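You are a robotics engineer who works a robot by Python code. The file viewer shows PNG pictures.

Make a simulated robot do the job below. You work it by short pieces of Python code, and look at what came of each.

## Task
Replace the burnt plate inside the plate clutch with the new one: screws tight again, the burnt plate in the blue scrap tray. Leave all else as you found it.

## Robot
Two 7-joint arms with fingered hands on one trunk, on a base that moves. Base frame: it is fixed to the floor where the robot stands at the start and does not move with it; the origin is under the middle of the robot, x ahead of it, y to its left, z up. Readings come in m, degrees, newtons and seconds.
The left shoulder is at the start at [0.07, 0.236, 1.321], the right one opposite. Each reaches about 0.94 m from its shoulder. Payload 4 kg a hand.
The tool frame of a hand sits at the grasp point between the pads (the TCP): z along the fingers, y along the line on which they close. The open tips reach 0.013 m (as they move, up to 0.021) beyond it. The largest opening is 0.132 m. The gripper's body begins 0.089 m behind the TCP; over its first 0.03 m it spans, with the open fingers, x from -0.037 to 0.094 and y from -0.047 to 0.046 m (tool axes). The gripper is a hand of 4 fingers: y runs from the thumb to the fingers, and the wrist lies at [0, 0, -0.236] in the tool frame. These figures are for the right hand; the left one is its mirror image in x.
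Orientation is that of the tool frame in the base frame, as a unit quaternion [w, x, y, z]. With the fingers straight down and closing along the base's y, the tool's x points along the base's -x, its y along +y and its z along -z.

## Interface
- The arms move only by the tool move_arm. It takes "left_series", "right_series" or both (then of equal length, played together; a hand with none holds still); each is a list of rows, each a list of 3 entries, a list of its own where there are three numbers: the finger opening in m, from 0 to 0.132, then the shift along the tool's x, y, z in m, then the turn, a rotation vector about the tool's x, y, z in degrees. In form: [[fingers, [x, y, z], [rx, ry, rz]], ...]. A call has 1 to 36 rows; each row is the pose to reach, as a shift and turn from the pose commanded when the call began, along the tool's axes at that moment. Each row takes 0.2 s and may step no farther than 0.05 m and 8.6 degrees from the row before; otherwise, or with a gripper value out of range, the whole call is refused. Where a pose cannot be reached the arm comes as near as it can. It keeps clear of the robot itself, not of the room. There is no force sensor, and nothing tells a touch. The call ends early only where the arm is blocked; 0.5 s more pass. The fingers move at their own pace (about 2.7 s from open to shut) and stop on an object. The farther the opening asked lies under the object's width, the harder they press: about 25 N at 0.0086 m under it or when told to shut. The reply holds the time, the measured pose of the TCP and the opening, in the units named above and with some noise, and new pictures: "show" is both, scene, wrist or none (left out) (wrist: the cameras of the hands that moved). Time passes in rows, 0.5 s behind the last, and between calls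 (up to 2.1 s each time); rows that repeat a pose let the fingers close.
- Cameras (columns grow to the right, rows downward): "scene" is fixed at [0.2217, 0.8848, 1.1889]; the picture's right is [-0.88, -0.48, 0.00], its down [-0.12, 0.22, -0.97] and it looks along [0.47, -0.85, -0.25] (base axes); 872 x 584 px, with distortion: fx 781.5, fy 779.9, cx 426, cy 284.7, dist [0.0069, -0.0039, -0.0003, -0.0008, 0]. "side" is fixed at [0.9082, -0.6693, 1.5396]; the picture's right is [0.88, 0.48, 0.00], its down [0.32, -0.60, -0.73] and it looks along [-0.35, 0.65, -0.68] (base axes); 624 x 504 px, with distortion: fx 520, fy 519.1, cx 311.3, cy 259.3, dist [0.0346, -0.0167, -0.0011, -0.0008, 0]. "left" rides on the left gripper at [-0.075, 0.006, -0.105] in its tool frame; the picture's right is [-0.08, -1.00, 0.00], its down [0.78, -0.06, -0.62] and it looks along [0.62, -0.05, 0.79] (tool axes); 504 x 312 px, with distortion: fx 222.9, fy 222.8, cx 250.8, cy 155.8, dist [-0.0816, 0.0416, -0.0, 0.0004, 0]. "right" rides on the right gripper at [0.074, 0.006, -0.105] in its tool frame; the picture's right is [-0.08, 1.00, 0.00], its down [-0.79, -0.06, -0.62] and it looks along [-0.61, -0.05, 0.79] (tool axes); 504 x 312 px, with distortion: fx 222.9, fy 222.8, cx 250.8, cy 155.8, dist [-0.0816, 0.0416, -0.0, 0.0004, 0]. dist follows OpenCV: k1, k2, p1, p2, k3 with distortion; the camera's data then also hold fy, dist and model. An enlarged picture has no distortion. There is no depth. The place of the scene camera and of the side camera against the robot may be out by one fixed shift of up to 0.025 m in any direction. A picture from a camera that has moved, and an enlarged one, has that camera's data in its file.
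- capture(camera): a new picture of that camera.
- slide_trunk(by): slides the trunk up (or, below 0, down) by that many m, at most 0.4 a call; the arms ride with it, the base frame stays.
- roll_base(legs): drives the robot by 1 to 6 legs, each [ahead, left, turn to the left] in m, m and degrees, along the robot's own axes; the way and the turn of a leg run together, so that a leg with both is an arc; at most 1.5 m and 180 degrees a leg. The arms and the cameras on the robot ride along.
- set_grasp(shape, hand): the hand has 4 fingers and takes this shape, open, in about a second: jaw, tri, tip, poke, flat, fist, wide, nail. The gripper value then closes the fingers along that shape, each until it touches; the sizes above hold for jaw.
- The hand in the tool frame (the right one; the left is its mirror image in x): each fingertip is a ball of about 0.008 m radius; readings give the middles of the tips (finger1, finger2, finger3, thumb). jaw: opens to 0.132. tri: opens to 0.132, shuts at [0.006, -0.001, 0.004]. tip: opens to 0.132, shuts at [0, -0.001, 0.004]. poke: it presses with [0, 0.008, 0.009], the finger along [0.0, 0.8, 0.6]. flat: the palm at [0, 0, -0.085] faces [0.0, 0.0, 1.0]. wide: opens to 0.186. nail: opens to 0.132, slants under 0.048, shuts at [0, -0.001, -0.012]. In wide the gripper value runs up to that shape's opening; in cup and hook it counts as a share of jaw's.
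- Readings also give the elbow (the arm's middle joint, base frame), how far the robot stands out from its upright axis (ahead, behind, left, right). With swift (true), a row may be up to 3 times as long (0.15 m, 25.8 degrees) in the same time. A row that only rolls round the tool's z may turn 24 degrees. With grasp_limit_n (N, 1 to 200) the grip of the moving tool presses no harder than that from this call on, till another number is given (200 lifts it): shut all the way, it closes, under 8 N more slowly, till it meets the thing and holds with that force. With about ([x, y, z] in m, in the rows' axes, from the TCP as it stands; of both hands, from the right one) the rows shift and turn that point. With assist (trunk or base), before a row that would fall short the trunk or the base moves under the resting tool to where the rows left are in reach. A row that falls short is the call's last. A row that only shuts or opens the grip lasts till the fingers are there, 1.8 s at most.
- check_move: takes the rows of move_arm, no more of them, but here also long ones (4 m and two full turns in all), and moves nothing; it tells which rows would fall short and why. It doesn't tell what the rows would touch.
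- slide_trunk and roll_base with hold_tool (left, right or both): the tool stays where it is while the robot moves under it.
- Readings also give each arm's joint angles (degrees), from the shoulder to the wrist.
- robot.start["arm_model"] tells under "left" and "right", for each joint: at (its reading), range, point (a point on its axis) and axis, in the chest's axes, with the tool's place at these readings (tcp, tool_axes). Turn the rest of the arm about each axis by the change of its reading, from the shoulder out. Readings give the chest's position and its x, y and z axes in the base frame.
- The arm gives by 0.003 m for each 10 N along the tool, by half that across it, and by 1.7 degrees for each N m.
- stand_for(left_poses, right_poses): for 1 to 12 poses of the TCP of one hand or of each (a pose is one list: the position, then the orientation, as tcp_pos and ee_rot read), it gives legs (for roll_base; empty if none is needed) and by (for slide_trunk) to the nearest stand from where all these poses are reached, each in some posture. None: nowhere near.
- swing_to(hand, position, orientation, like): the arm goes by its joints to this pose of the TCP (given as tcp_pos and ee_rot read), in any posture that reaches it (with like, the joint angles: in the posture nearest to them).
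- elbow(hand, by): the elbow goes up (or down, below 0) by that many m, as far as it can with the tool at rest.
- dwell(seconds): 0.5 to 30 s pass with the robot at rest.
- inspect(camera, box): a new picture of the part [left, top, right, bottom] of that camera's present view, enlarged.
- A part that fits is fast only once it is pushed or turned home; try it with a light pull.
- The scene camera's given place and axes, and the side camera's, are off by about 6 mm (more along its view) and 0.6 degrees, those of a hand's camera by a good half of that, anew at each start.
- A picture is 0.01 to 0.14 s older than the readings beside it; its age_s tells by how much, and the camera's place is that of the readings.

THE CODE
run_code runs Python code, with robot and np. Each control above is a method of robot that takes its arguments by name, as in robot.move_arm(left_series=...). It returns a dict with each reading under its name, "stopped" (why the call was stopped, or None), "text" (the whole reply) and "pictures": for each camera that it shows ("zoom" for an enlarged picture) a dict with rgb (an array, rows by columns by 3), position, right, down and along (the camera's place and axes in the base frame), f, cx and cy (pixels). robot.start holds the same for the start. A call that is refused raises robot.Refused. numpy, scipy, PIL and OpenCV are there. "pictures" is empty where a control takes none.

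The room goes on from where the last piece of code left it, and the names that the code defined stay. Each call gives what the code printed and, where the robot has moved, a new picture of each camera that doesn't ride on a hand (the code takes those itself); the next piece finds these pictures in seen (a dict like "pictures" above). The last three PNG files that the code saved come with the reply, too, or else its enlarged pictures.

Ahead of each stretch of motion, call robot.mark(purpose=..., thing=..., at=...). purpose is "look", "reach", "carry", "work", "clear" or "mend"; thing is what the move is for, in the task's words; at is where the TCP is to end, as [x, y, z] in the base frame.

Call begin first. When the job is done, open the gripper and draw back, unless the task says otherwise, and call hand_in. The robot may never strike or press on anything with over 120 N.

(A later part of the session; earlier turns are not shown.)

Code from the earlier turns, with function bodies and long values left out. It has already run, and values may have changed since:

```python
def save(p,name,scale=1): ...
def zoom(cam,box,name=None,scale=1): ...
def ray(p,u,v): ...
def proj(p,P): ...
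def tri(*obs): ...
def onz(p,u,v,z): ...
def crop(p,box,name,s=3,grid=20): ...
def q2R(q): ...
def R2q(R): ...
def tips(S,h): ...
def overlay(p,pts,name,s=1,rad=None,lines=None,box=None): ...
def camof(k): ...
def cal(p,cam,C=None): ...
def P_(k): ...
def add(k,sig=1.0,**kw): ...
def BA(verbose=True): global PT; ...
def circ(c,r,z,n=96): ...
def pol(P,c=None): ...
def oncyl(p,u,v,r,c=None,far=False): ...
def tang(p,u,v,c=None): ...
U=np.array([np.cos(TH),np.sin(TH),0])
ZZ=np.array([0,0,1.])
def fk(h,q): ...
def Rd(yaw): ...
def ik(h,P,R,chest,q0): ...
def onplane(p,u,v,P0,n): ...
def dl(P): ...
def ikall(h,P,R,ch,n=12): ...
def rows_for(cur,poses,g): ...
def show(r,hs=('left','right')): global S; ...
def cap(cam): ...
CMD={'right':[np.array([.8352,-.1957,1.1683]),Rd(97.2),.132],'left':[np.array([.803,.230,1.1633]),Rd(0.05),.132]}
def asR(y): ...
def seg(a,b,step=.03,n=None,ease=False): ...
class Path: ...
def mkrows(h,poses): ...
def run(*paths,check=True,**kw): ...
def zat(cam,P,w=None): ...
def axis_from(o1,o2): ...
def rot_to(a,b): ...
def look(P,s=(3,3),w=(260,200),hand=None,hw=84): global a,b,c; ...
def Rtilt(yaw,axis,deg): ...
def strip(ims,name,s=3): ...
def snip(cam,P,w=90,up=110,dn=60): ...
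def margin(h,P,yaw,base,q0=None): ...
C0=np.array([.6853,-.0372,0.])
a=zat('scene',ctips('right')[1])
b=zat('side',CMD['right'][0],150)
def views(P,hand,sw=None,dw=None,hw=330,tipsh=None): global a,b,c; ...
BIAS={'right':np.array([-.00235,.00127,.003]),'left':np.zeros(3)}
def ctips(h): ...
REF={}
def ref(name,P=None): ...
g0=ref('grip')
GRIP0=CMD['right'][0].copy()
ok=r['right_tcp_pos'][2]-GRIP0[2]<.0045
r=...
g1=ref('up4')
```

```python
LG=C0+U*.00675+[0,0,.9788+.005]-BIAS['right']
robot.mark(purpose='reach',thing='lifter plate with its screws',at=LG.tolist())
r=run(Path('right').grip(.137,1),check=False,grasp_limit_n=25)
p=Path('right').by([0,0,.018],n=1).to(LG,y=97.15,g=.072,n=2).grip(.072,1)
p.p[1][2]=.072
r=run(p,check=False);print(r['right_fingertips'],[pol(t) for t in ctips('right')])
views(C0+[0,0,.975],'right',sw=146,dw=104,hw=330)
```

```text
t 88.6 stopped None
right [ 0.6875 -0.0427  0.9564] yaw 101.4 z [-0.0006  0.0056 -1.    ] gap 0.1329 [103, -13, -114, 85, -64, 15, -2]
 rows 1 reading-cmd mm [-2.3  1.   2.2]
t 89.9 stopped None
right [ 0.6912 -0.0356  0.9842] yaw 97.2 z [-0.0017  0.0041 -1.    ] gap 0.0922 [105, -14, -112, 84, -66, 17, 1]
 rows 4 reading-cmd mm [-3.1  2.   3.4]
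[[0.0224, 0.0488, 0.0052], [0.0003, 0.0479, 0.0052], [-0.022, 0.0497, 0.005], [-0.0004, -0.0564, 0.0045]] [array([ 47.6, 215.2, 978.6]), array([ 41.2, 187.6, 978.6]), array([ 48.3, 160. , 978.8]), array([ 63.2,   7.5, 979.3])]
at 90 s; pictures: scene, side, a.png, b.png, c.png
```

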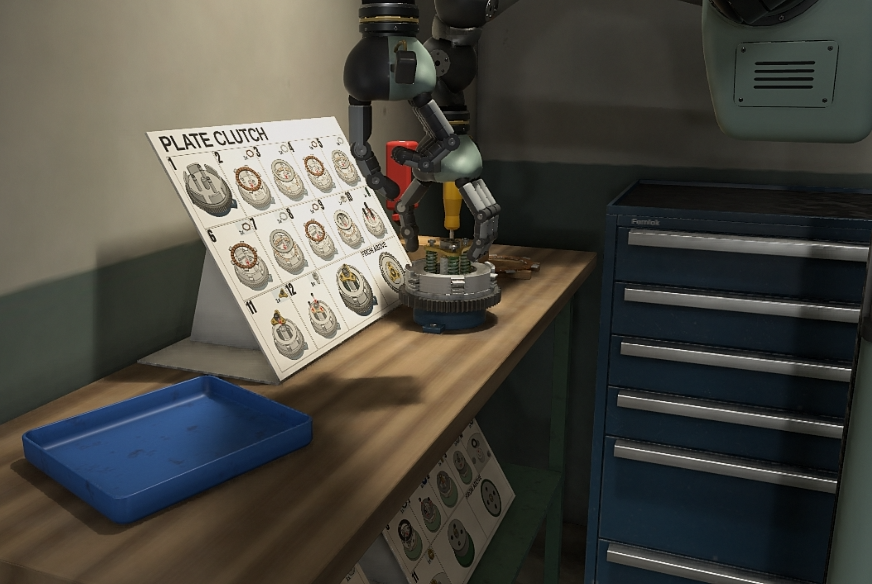

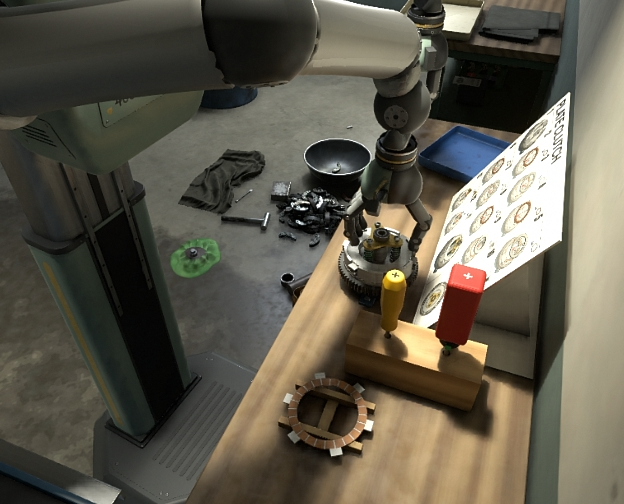

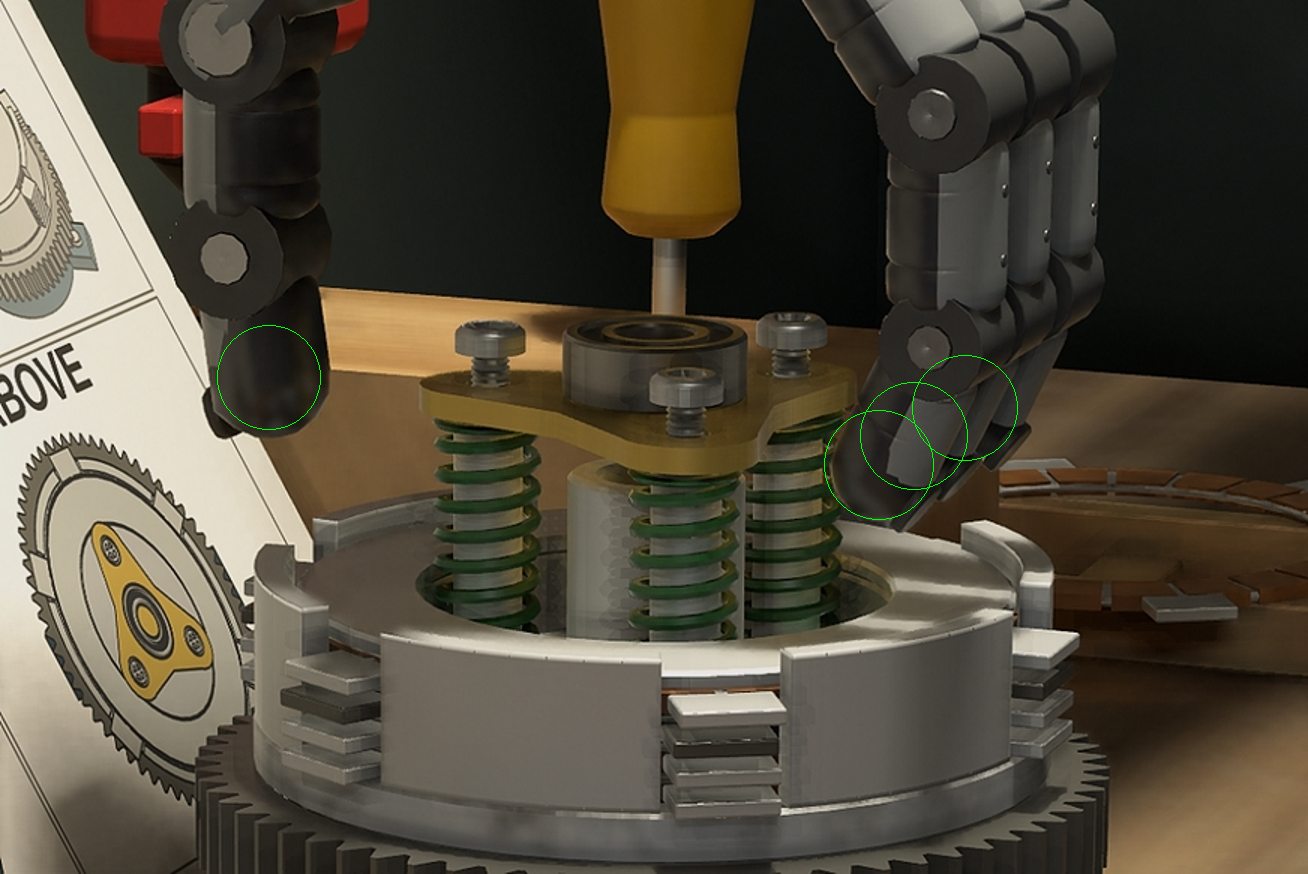

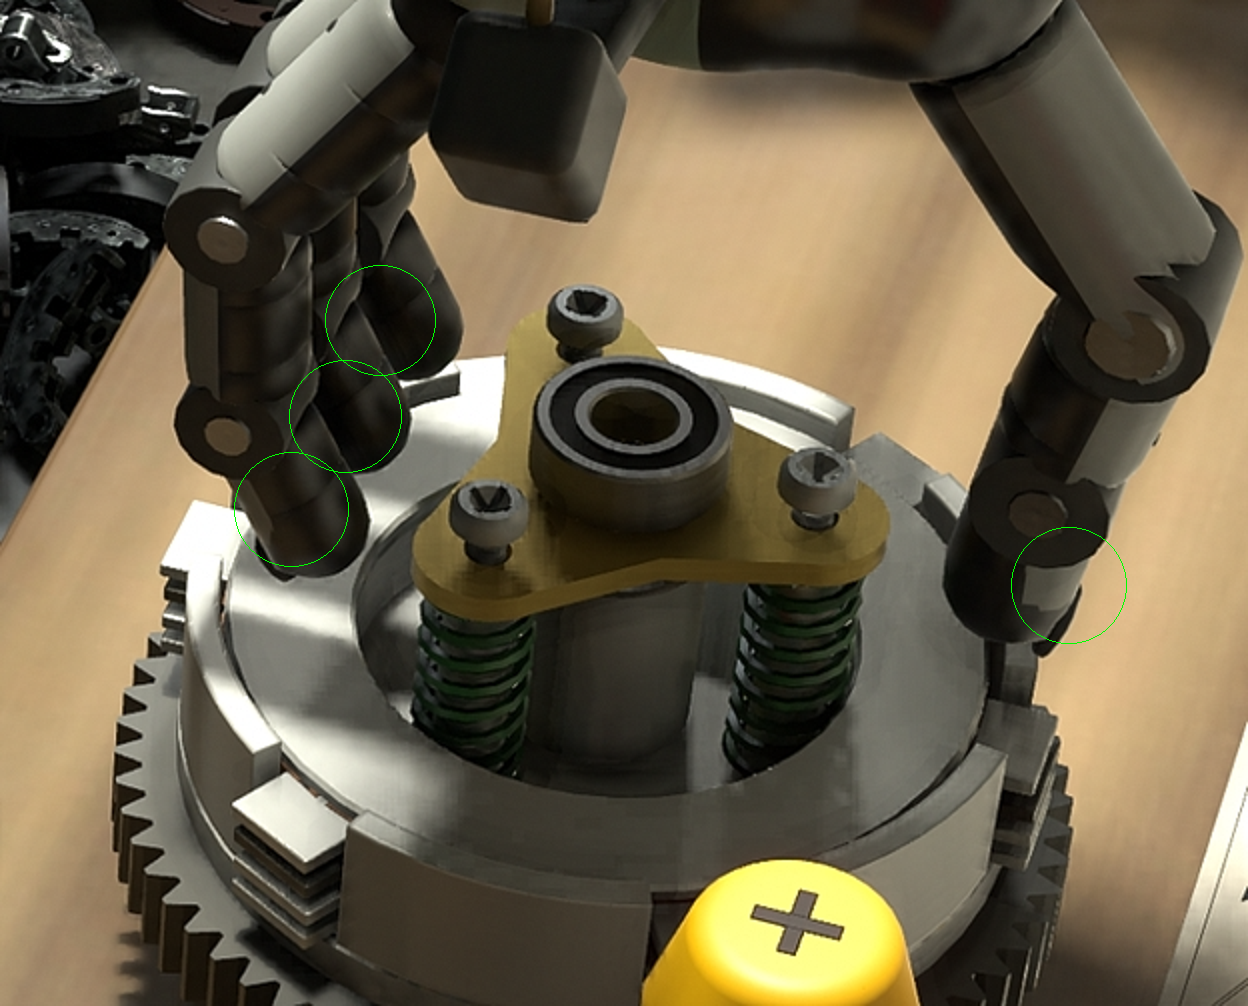

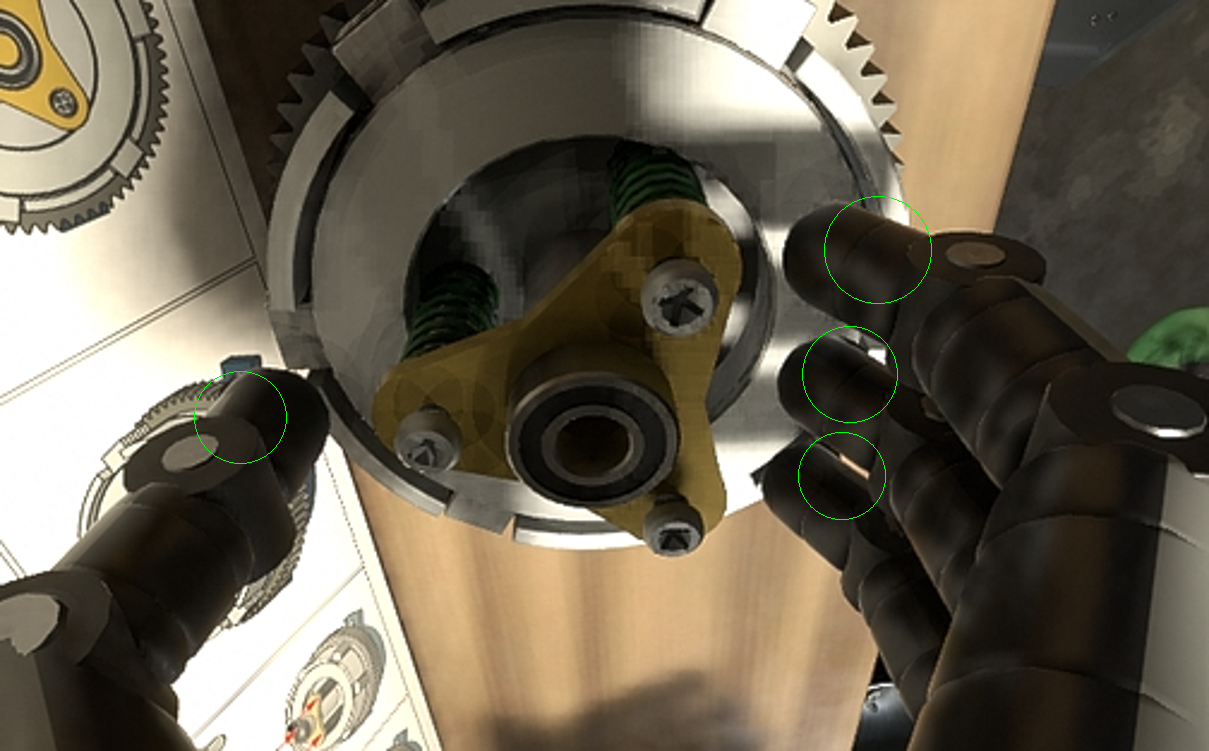

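```python
r=run(Path('right').grip(.054,3),check=False,grasp_limit_n=4);print(r['right_fingertips'])
g0=ref('lgrip',C0+[0,0,.985]);LGRIP=CMD['right'][0].copy();print(robot.dwell.__doc__)
robot.mark(purpose='carry',thing='lifter plate with its screws',at=(LGRIP+[0,0,.04]).tolist())
r=run(Path('right').by([0,0,.008],n=3),check=False);print(r['right_fingertips'])
g1=ref('lup8',C0+[0,0,.985])
save(g0['a'],'a.png',1.4);save(g1['a'],'b.png',1.4);save(g1['b'],'c.png',1.8)
```

```text
t 92.0 stopped None
right [ 0.6914 -0.0355  0.9838] yaw 97.2 z [-0.0017  0.0041 -1.    ] gap 0.0553 [105, -14, -112, 84, -66, 17, 1]
 rows 3 reading-cmd mm [-2.9  2.1  3. ]
[[0.023, 0.0354, 0.0053], [-0.0001, 0.0329, 0.0053], [-0.023, 0.036, 0.004], [0.0, -0.0379, 0.0035]]
None
t 93.0 stopped None
right [ 0.6915 -0.0348  0.9916] yaw 97.2 z [-0.0017  0.0041 -1.    ] gap 0.0546 [106, -13, -111, 84, -67, 17, 1]
 rows 3 reading-cmd mm [-2.8  2.8  2.8]
[[0.023, 0.0354, 0.0053], [-0.0004, 0.034, 0.0045], [-0.023, 0.036, 0.004], [0.0, -0.0379, 0.0035]]
at 93 s; pictures: scene, side, a.png, b.png, c.png
```

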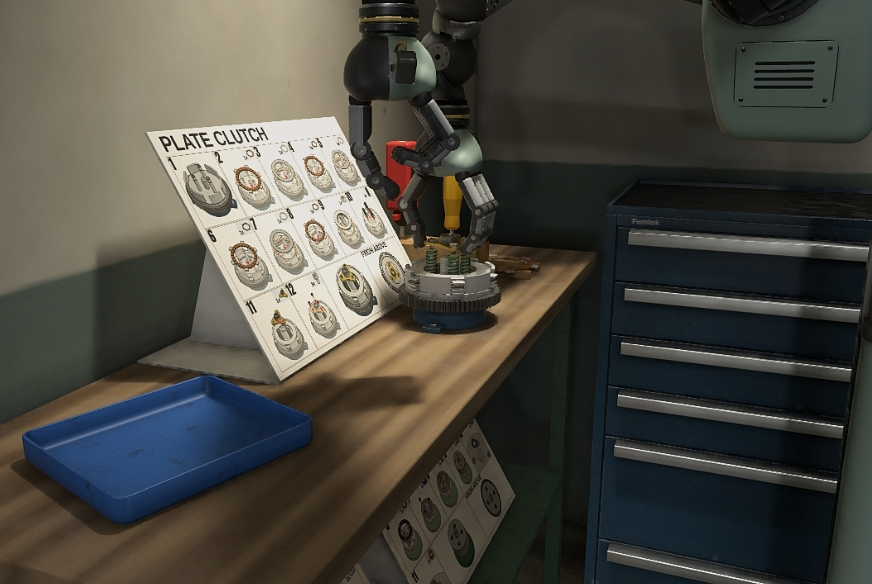

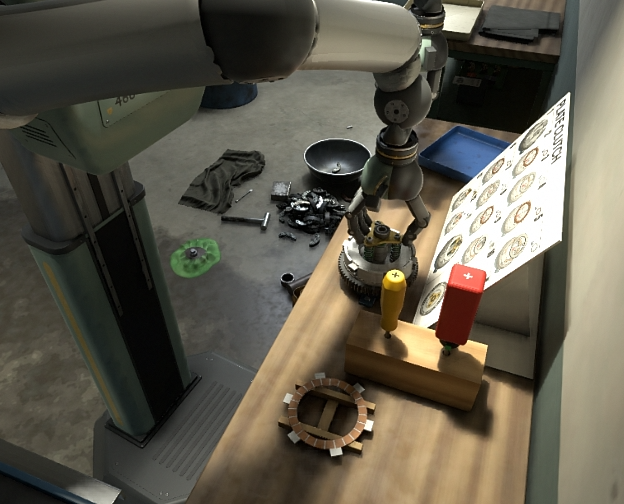

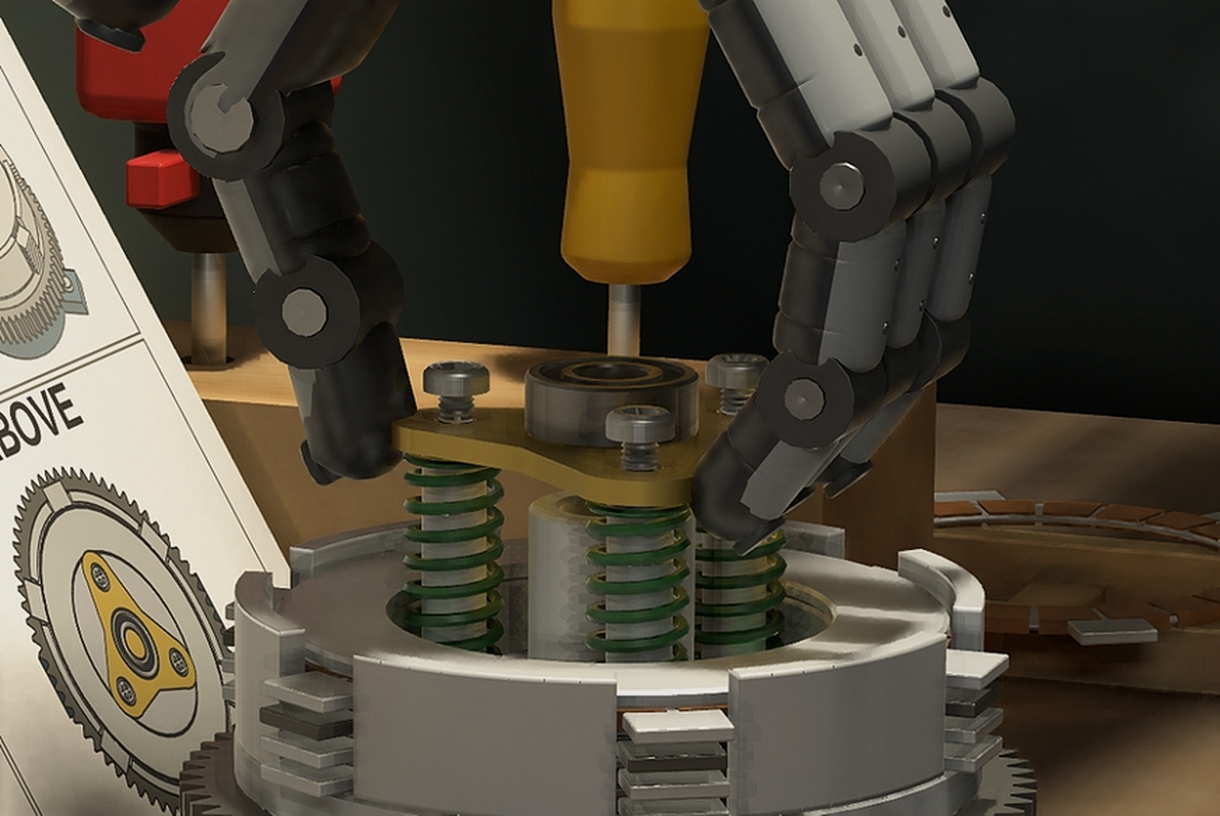

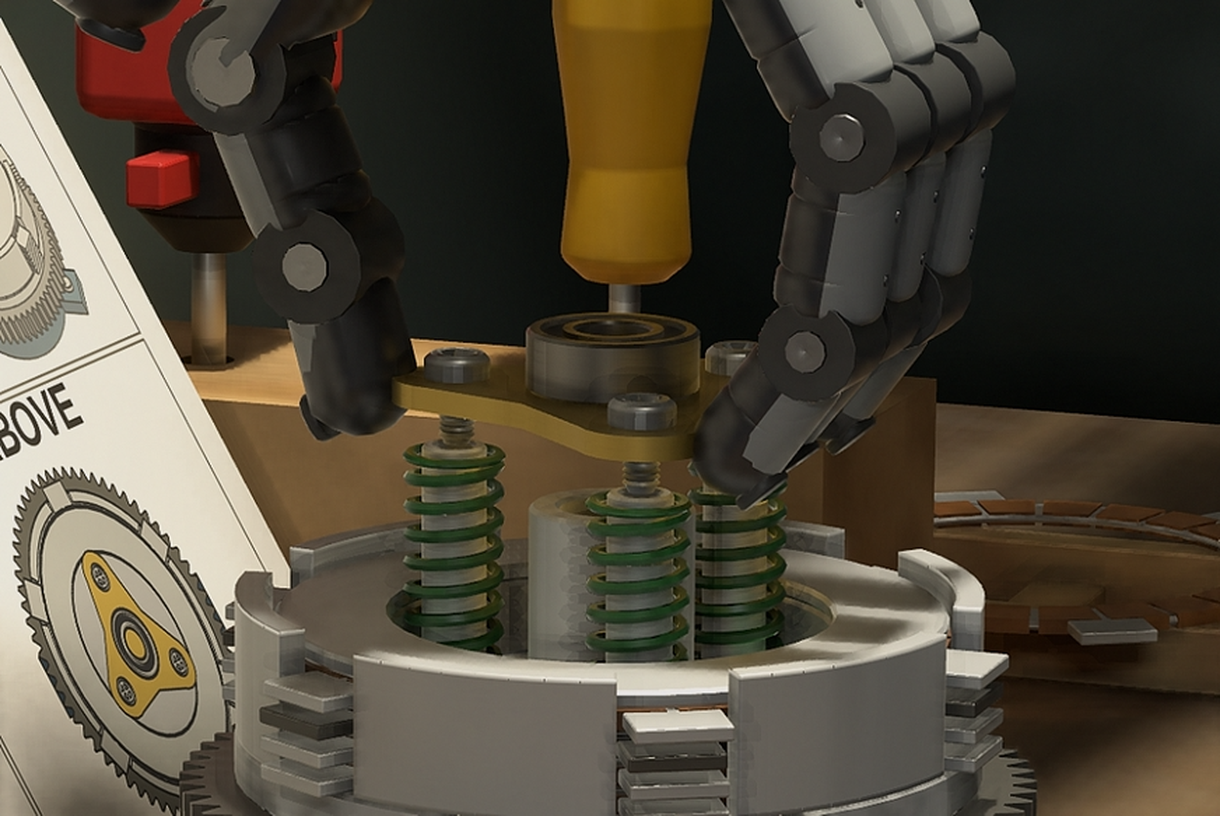

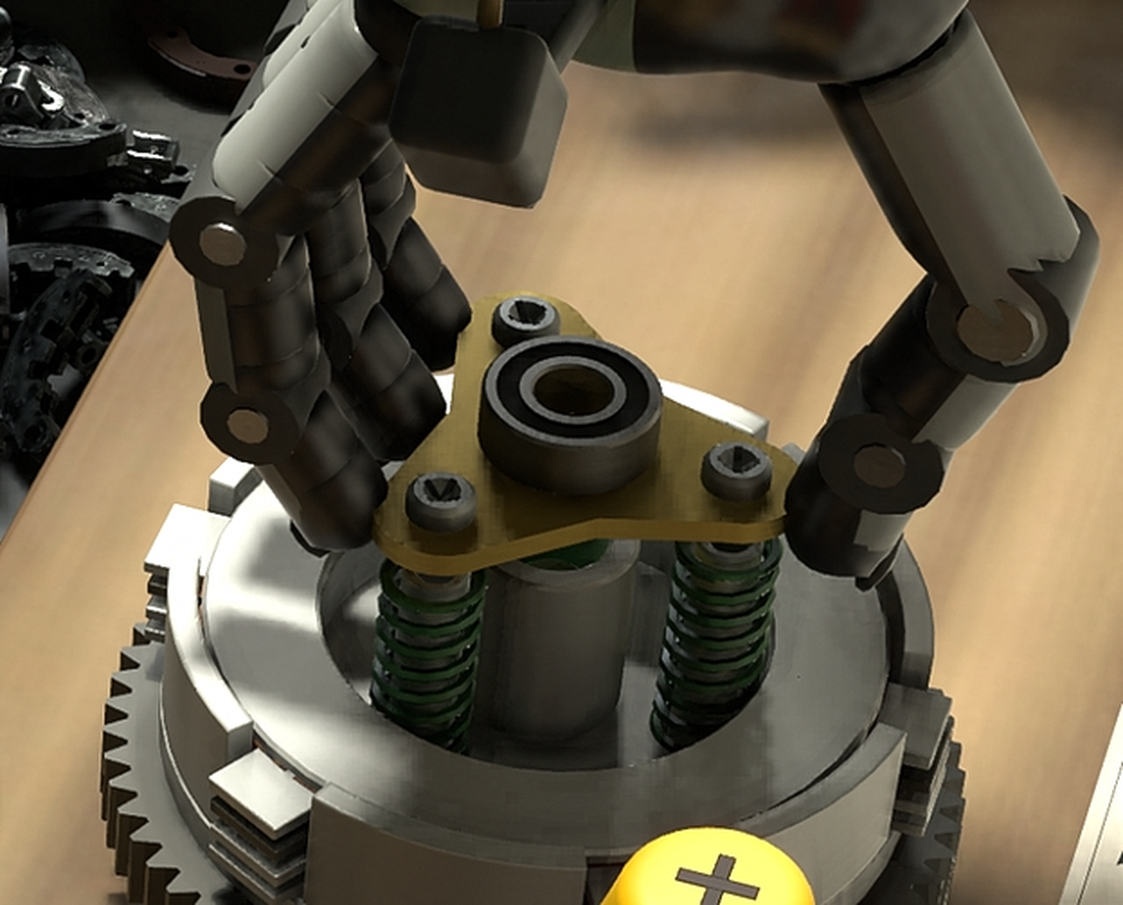

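```python
r=run(Path('right').by([0,0,.008],n=2),check=False)
g1=ref('lup16',C0+[0,0,.985])
c=zat('right',C0+[0,0,.985],200);REF['lup16']['c']=c
save(g1['a'],'a.png',1.4);save(g1['b'],'b.png',1.8);save(c,'c.png',2)
```

```text
t 93.9 stopped None
right [ 0.6898 -0.0359  0.999 ] yaw 97.2 z [-0.0017  0.0041 -1.    ] gap 0.0546 [107, -13, -111, 85, -66, 18, 2]
 rows 2 reading-cmd mm [-4.5  1.7  2.2]
at 94 s; pictures: scene, side, a.png, b.png, c.png
```

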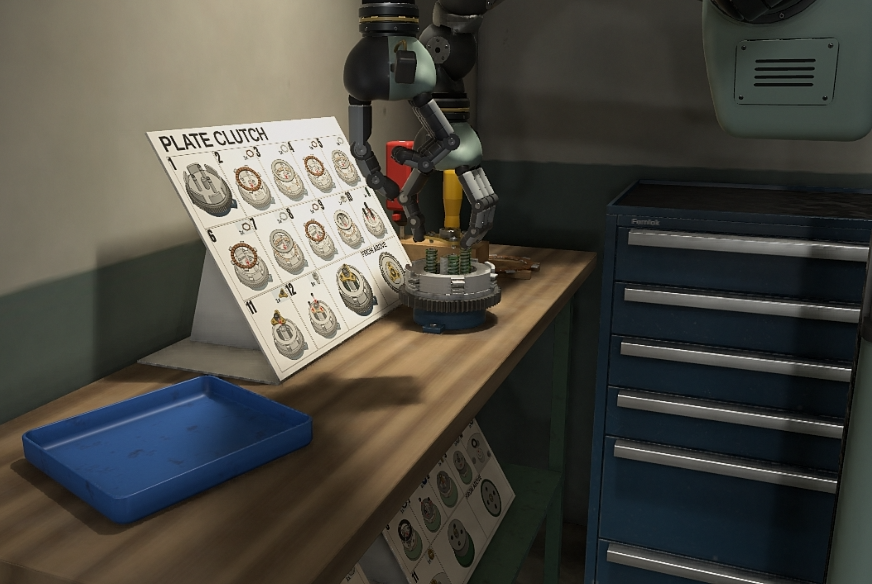

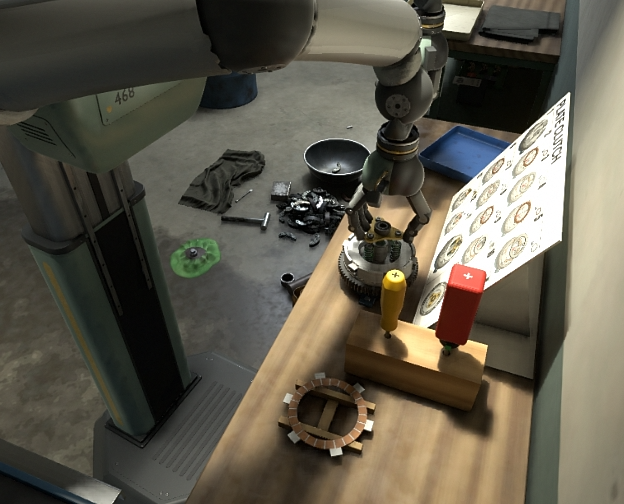

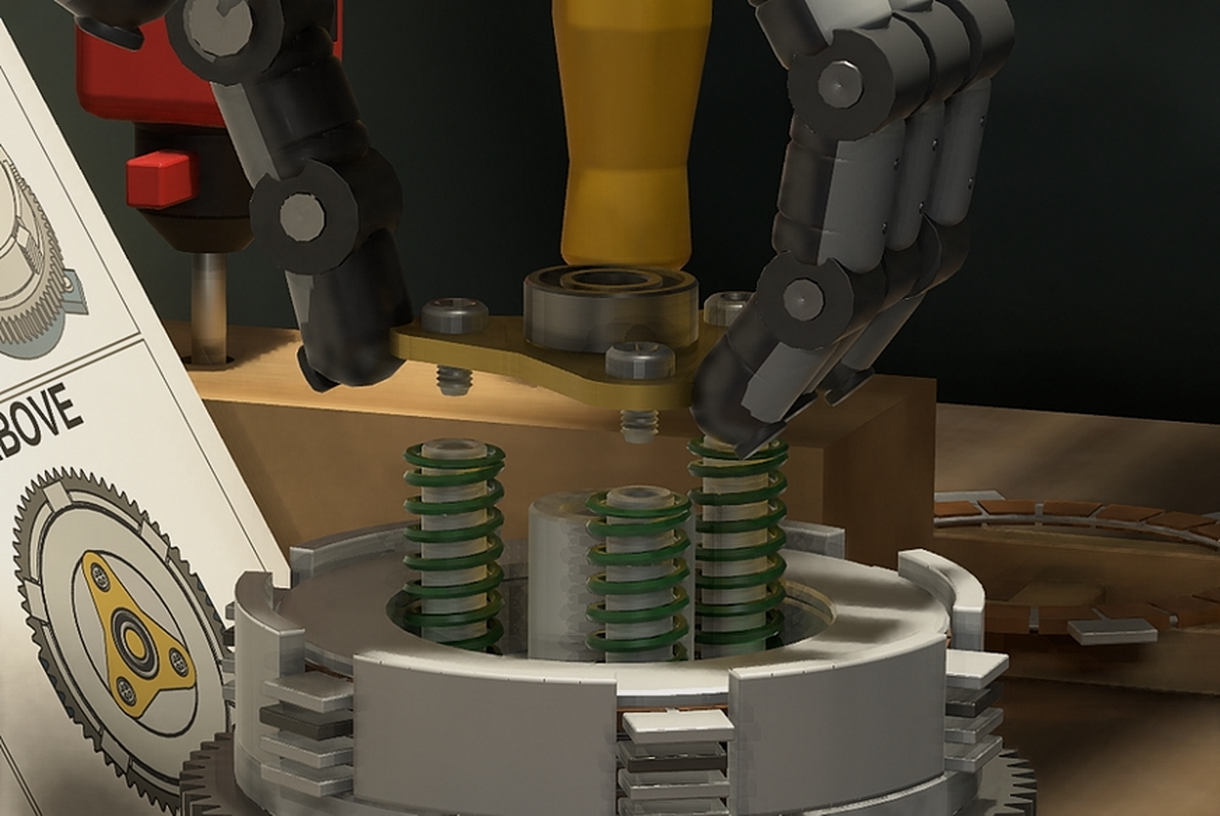

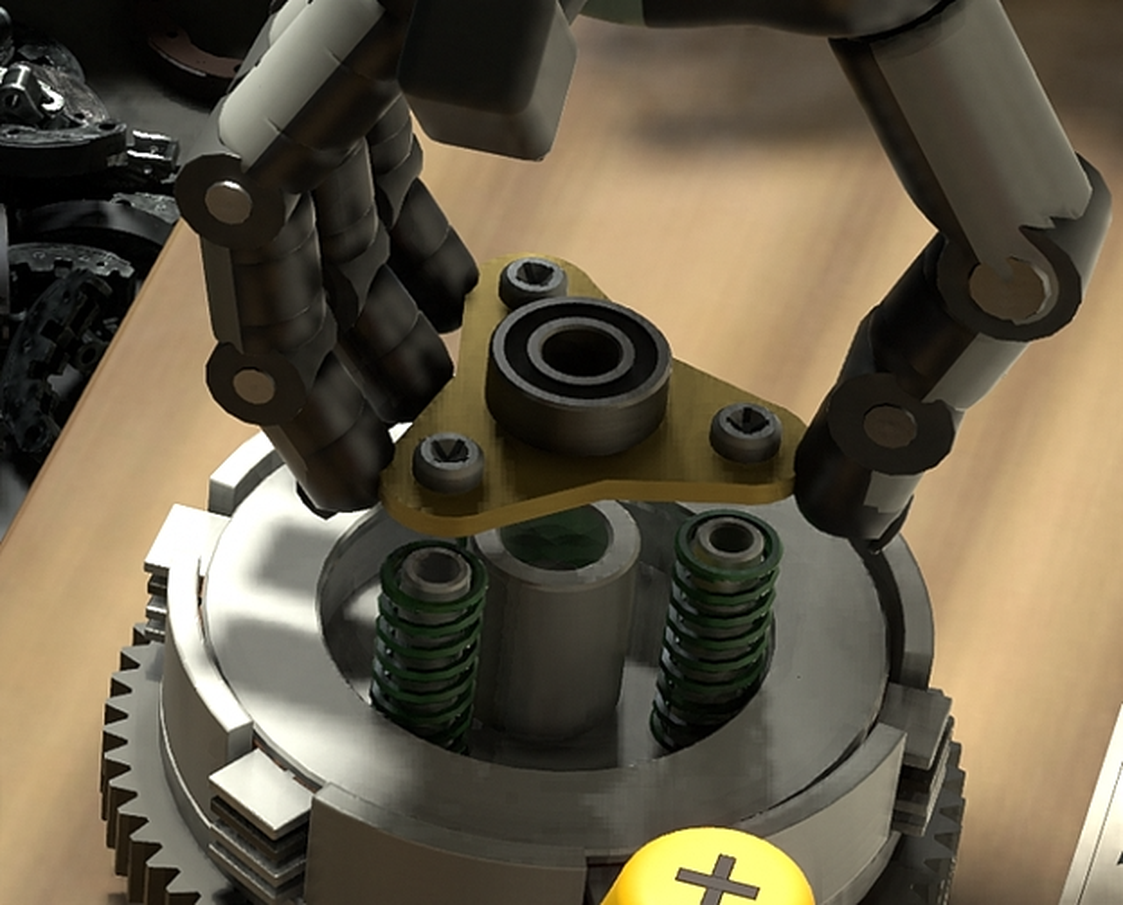

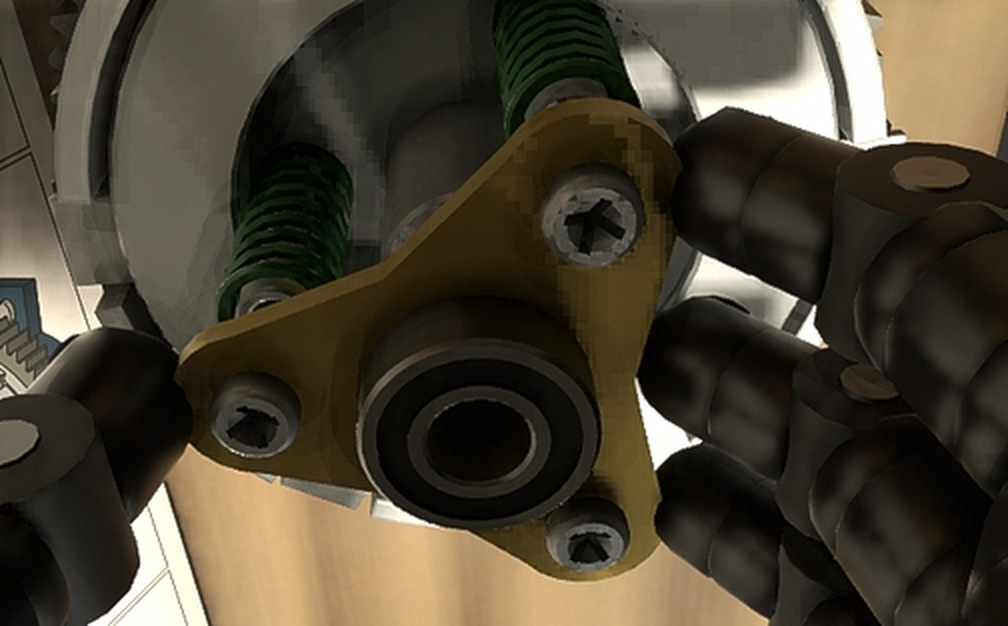

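```python
LUP=CMD['right'][0].copy()
r=robot.set_grasp(shape='tip',hand='left');show(r,['left']);print(r['left_fingertips']);CMD['left'][2]=.132
BIAS['left']=np.array([-.002,.001,.0015])
RHOLD=np.array([.685,-.52,1.03])
q=Path('right').curve([LUP+[0,0,.045],[.62,-.10,1.05],[.64,-.40,1.05]],RHOLD,step=.04,v0=.4,v1=.2)
eB=np.array([np.cos(np.radians(127.15)),np.sin(np.radians(127.15)),0])
YP=127.15
HUB=C0+eB*.0052+[0,0,.962+.0045]
pre=HUB+[0,0,.035]-BIAS['left']
p=Path('left').wait(5).curve([pre+[-.02,.08,.08],pre+[0,0,.06]],pre,y=YP,g=.036,n=len(q.p)-4,v0=.4,v1=.3)
for e in p.p: e[2]=.036
for e,f in zip(p.p,q.p+[q.last]): print(e[0],f[0],round(np.linalg.norm(e[0]-f[0]),3),round(np.hypot(*(f[0]-PT['yt'])[:2]),3))
```

```text
t 94.8 stopped None
left [0.6391 0.1917 1.0923] yaw 127.0 z [-0.0018  0.0009 -1.    ] gap 0.131 [145, 70, -137, 129, -84, 16, 0]
[[-0.0227, 0.0997, -0.0099], [-0.0004, 0.0724, 0.0056], [0.0233, 0.0967, -0.0075], [0.0002, -0.0682, 0.0071]]
[0.64 0.19 1.09] [ 0.6916 -0.0406  1.0104] 0.249 0.182
[0.64 0.19 1.09] [ 0.6834 -0.0536  1.0229] 0.256 0.174
[0.64 0.19 1.09] [ 0.6741 -0.075   1.0312] 0.274 0.161
[0.64 0.19 1.09] [ 0.6657 -0.1021  1.0367] 0.298 0.145
[0.64 0.19 1.09] [ 0.6589 -0.1335  1.0404] 0.328 0.131
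[0.6417 0.1801 1.0893] [ 0.6538 -0.168   1.0427] 0.351 0.12
[0.6441 0.166  1.0882] [ 0.6504 -0.2047  1.0441] 0.373 0.117
[0.6472 0.1483 1.0866] [ 0.6487 -0.2427  1.0448] 0.393 0.124
[0.6509 0.1278 1.0845] [ 0.6487 -0.2811  1.0447] 0.411 0.14
[0.655  0.1053 1.0818] [ 0.6501 -0.3192  1.0441] 0.426 0.163
[0.6595 0.0816 1.0781] [ 0.6528 -0.3561  1.0431] 0.439 0.189
[0.6643 0.0575 1.0733] [ 0.6566 -0.3912  1.0416] 0.45 0.215
[0.6691 0.0339 1.0671] [ 0.6613 -0.4235  1.0398] 0.458 0.242
[0.6737 0.0118 1.0589] [ 0.6666 -0.4525  1.0377] 0.465 0.266
[ 0.6779 -0.0074  1.0482] [ 0.6721 -0.4772  1.0355] 0.47 0.287
[ 0.6813 -0.0219  1.035 ] [ 0.6775 -0.4971  1.0333] 0.475 0.304
[ 0.6833 -0.0303  1.0207] [ 0.682  -0.5116  1.0313] 0.481 0.317
[ 0.684  -0.0335  1.0082] [ 0.685 -0.52   1.03 ] 0.487 0.324
[ 0.6842 -0.0341  1.    ] [ 0.685 -0.52   1.03 ] 0.487 0.324
at 95 s; pictures: scene, side
```

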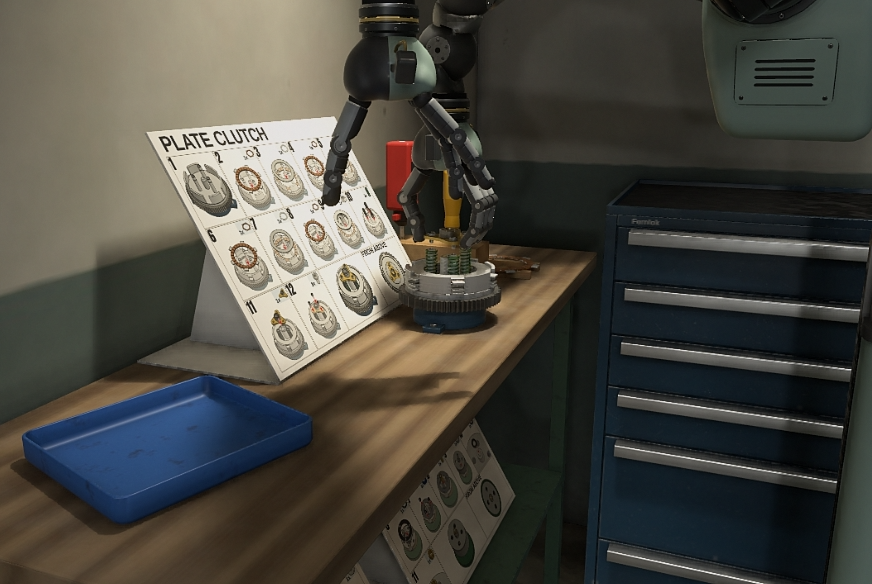

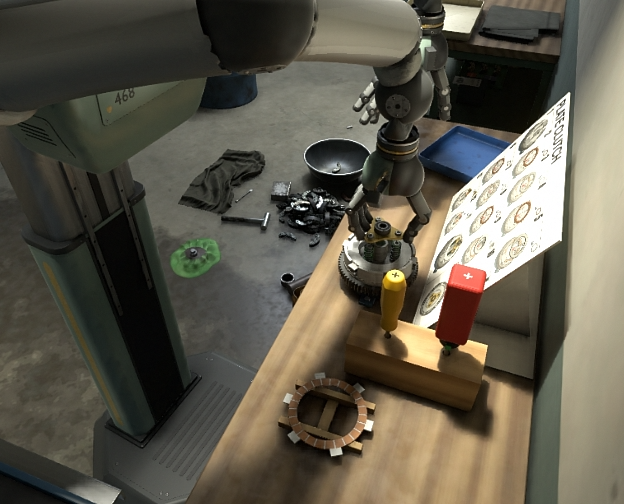

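```python
robot.mark(purpose='reach',thing='pressure plate (the right hand holds the lifter aside)',at=pre.tolist())
r=run(p,q);print(r['left_fingertips'],r['right_fingertips'],r['right_finger_gap'])
views(C0+[0,0,.985],'left',sw=146,dw=104,hw=200)
```

```text
t 99.6 stopped None
left [ 0.6803 -0.0355  1.0016] yaw 127.0 z [-0.0018  0.0009 -1.    ] gap 0.0379 [117, 30, -125, 123, -60, 9, 35]
right [ 0.6814 -0.5176  1.0297] yaw 97.2 z [-0.0017  0.0041 -1.    ] gap 0.0548 [121, 64, -124, 122, -78, 8, -42]
 rows 19 reading-cmd mm [-3.9 -1.4  1.6]
 rows 19 reading-cmd mm [-3.6  2.4 -0.3]
[[-0.023, 0.0982, -0.0085], [-0.0003, 0.026, 0.0052], [0.0233, 0.0993, -0.0084], [0.0002, -0.0282, 0.0028]] [[0.0238, 0.0346, 0.0047], [-0.0004, 0.034, 0.0045], [-0.023, 0.036, 0.004], [0.0, -0.0379, 0.0035]] 0.0548
at 100 s; pictures: scene, side, a.png, b.png, c.png
```

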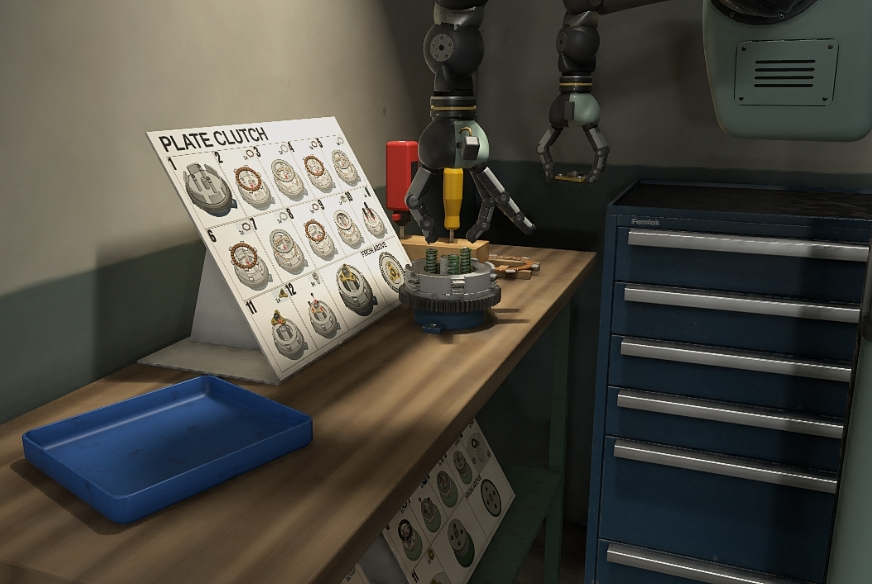

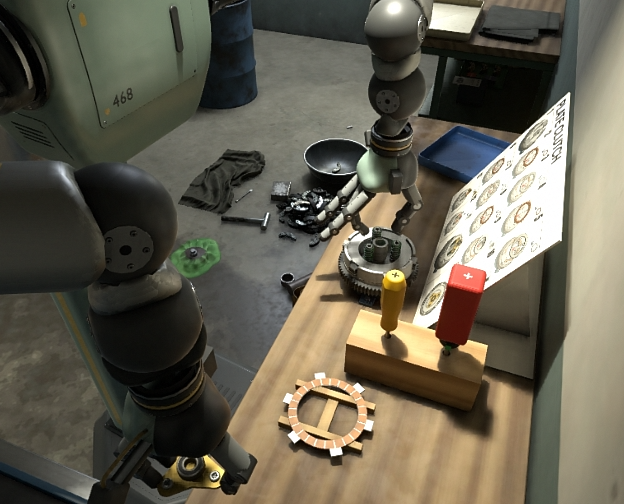

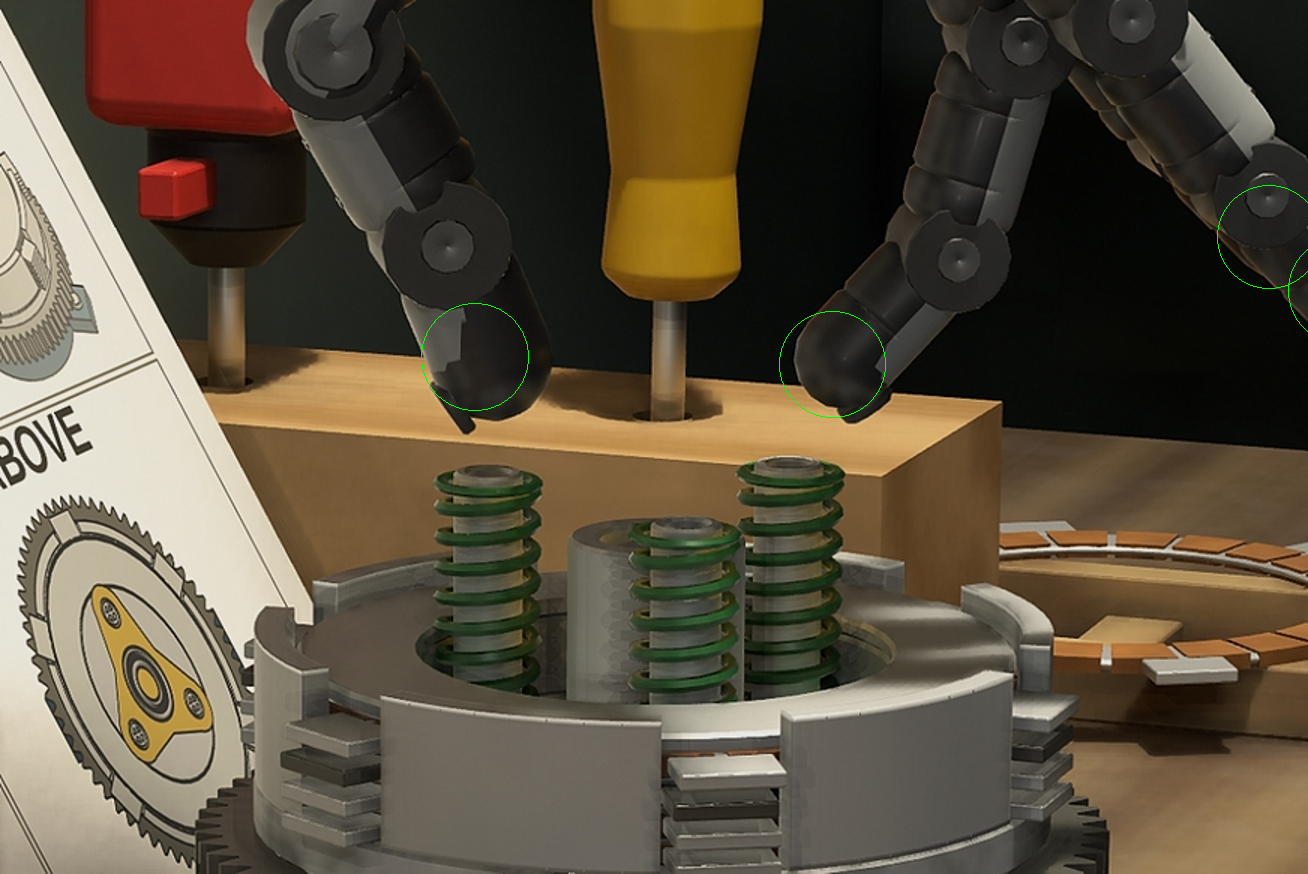

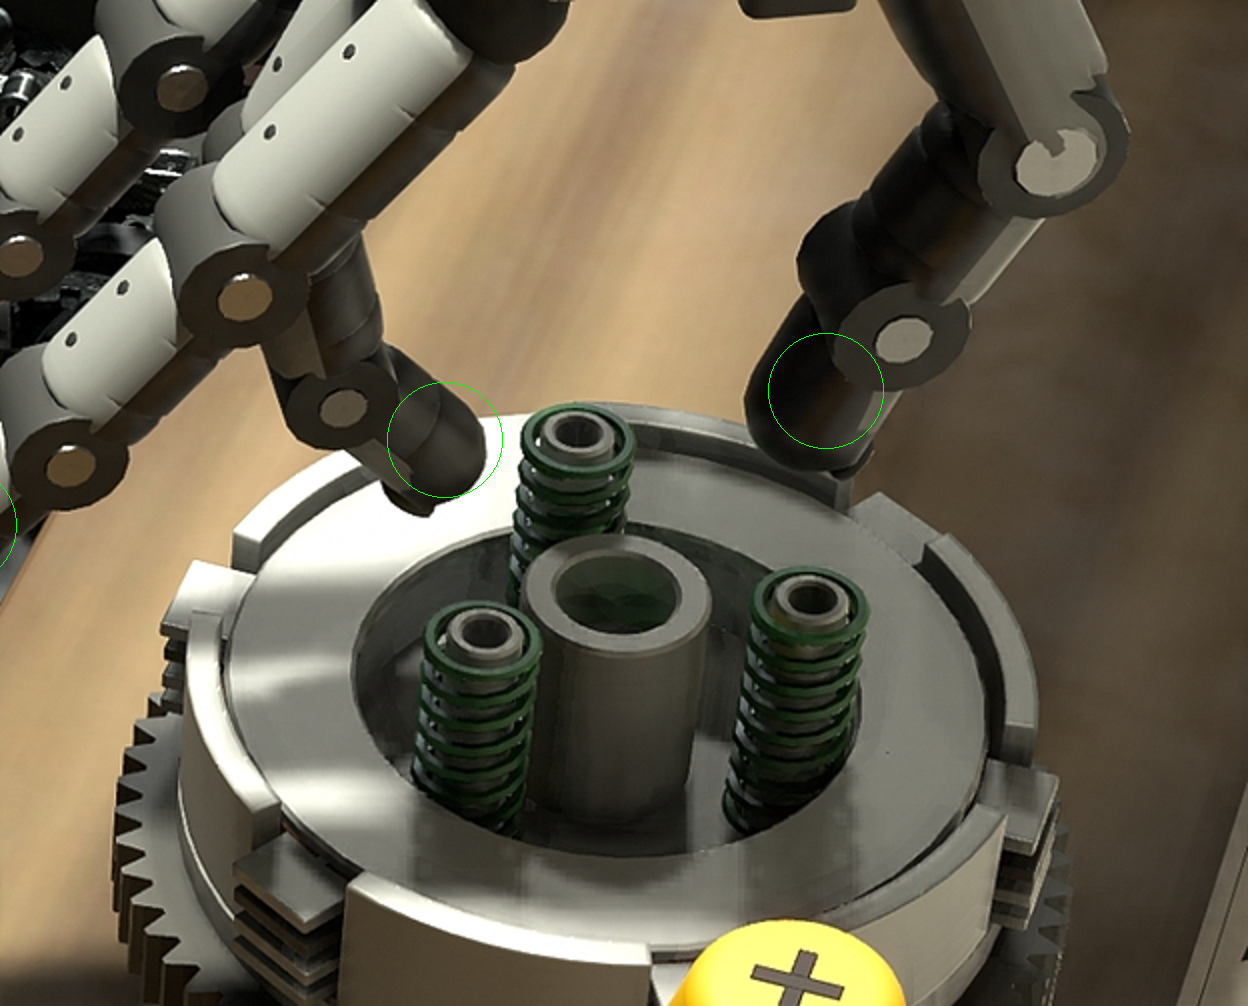

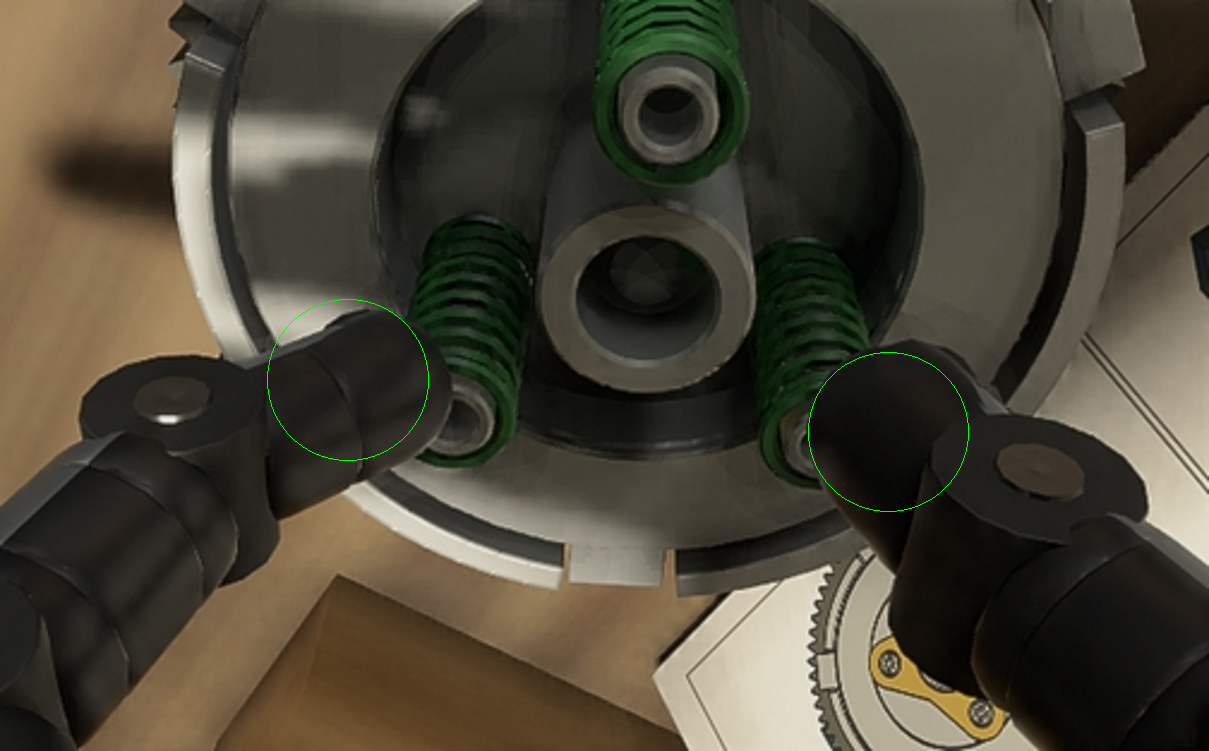

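```python
def T2(pa,pb): return tri((a,pa[0]/1.5-.2,pa[1]/1.5-.2),(b,pb[0]/2-.25,pb[1]/2-.25))
eT=np.cross(eB,ZZ)  # toward the thumb
def loc(P): d=P-C0;return np.round([d@eB*1000,d@eT*1000,P[2]*1000],1)
for n,pa,pb in [('thumb',(492,361),(808,408)),('finger',(843,361),(437,453)),('postA',(488,472),(810,599)),('postB',(684,524),(579,433)),('postC',(789,463),(485,628)),('hub',(656,537),(617,591))]:
    P,e=T2(pa,pb);print(n,loc(P),P,round(e[0]*1000,2))
print([loc(t) for t in ctips('left')[[3,1]]])
```

```text
thumb [  3.   25.3 997.5] [ 0.7036 -0.0195  0.9975] 0.03
finger [  2.9 -28.  996.2] [ 0.6613 -0.0518  0.9962] 0.28
postA [-13.9  23.2 977. ] [ 0.7122 -0.0342  0.977 ] 0.04
postB [ 26.6   0.1 977. ] [ 0.6694 -0.0159  0.977 ] 0.01
postC [-13.3 -23.3 977.3] [ 0.6747 -0.0619  0.9773] 0.08
hub [  0.4  -0.3 969.3] [ 0.6848 -0.037   0.9693] 0.08
[array([  5. ,  28.2, 998.7]), array([  5.5, -26. , 996.3])]
at 100 s; pictures: none, as the robot has not moved
```

```python
BIAS['left']=BIAS['left']-.0023*eB-.00245*eT+[0,0,-.0006]
PG=CMD['left'][0]+eB*.0018+eT*.00185+[0,0,-.0345]
robot.mark(purpose='reach',thing='pressure plate',at=PG.tolist())
r=run(Path('left').to(PG+[0,0,.027],y=YP+1.3,n=1).to(PG,n=3),check=False)
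views(C0+[0,0,.965],'left',sw=146,dw=104,hw=200)
```

```text
t 100.8 stopped None
left [ 0.6816 -0.0329  0.9678] yaw 128.4 z [-0.0036  0.0017 -1.    ] gap 0.0379 [113, 29, -127, 121, -59, 5, 35]
 rows 4 reading-cmd mm [-2.9 -1.4  2.3]
at 101 s; pictures: scene, side, a.png, b.png, c.png
```

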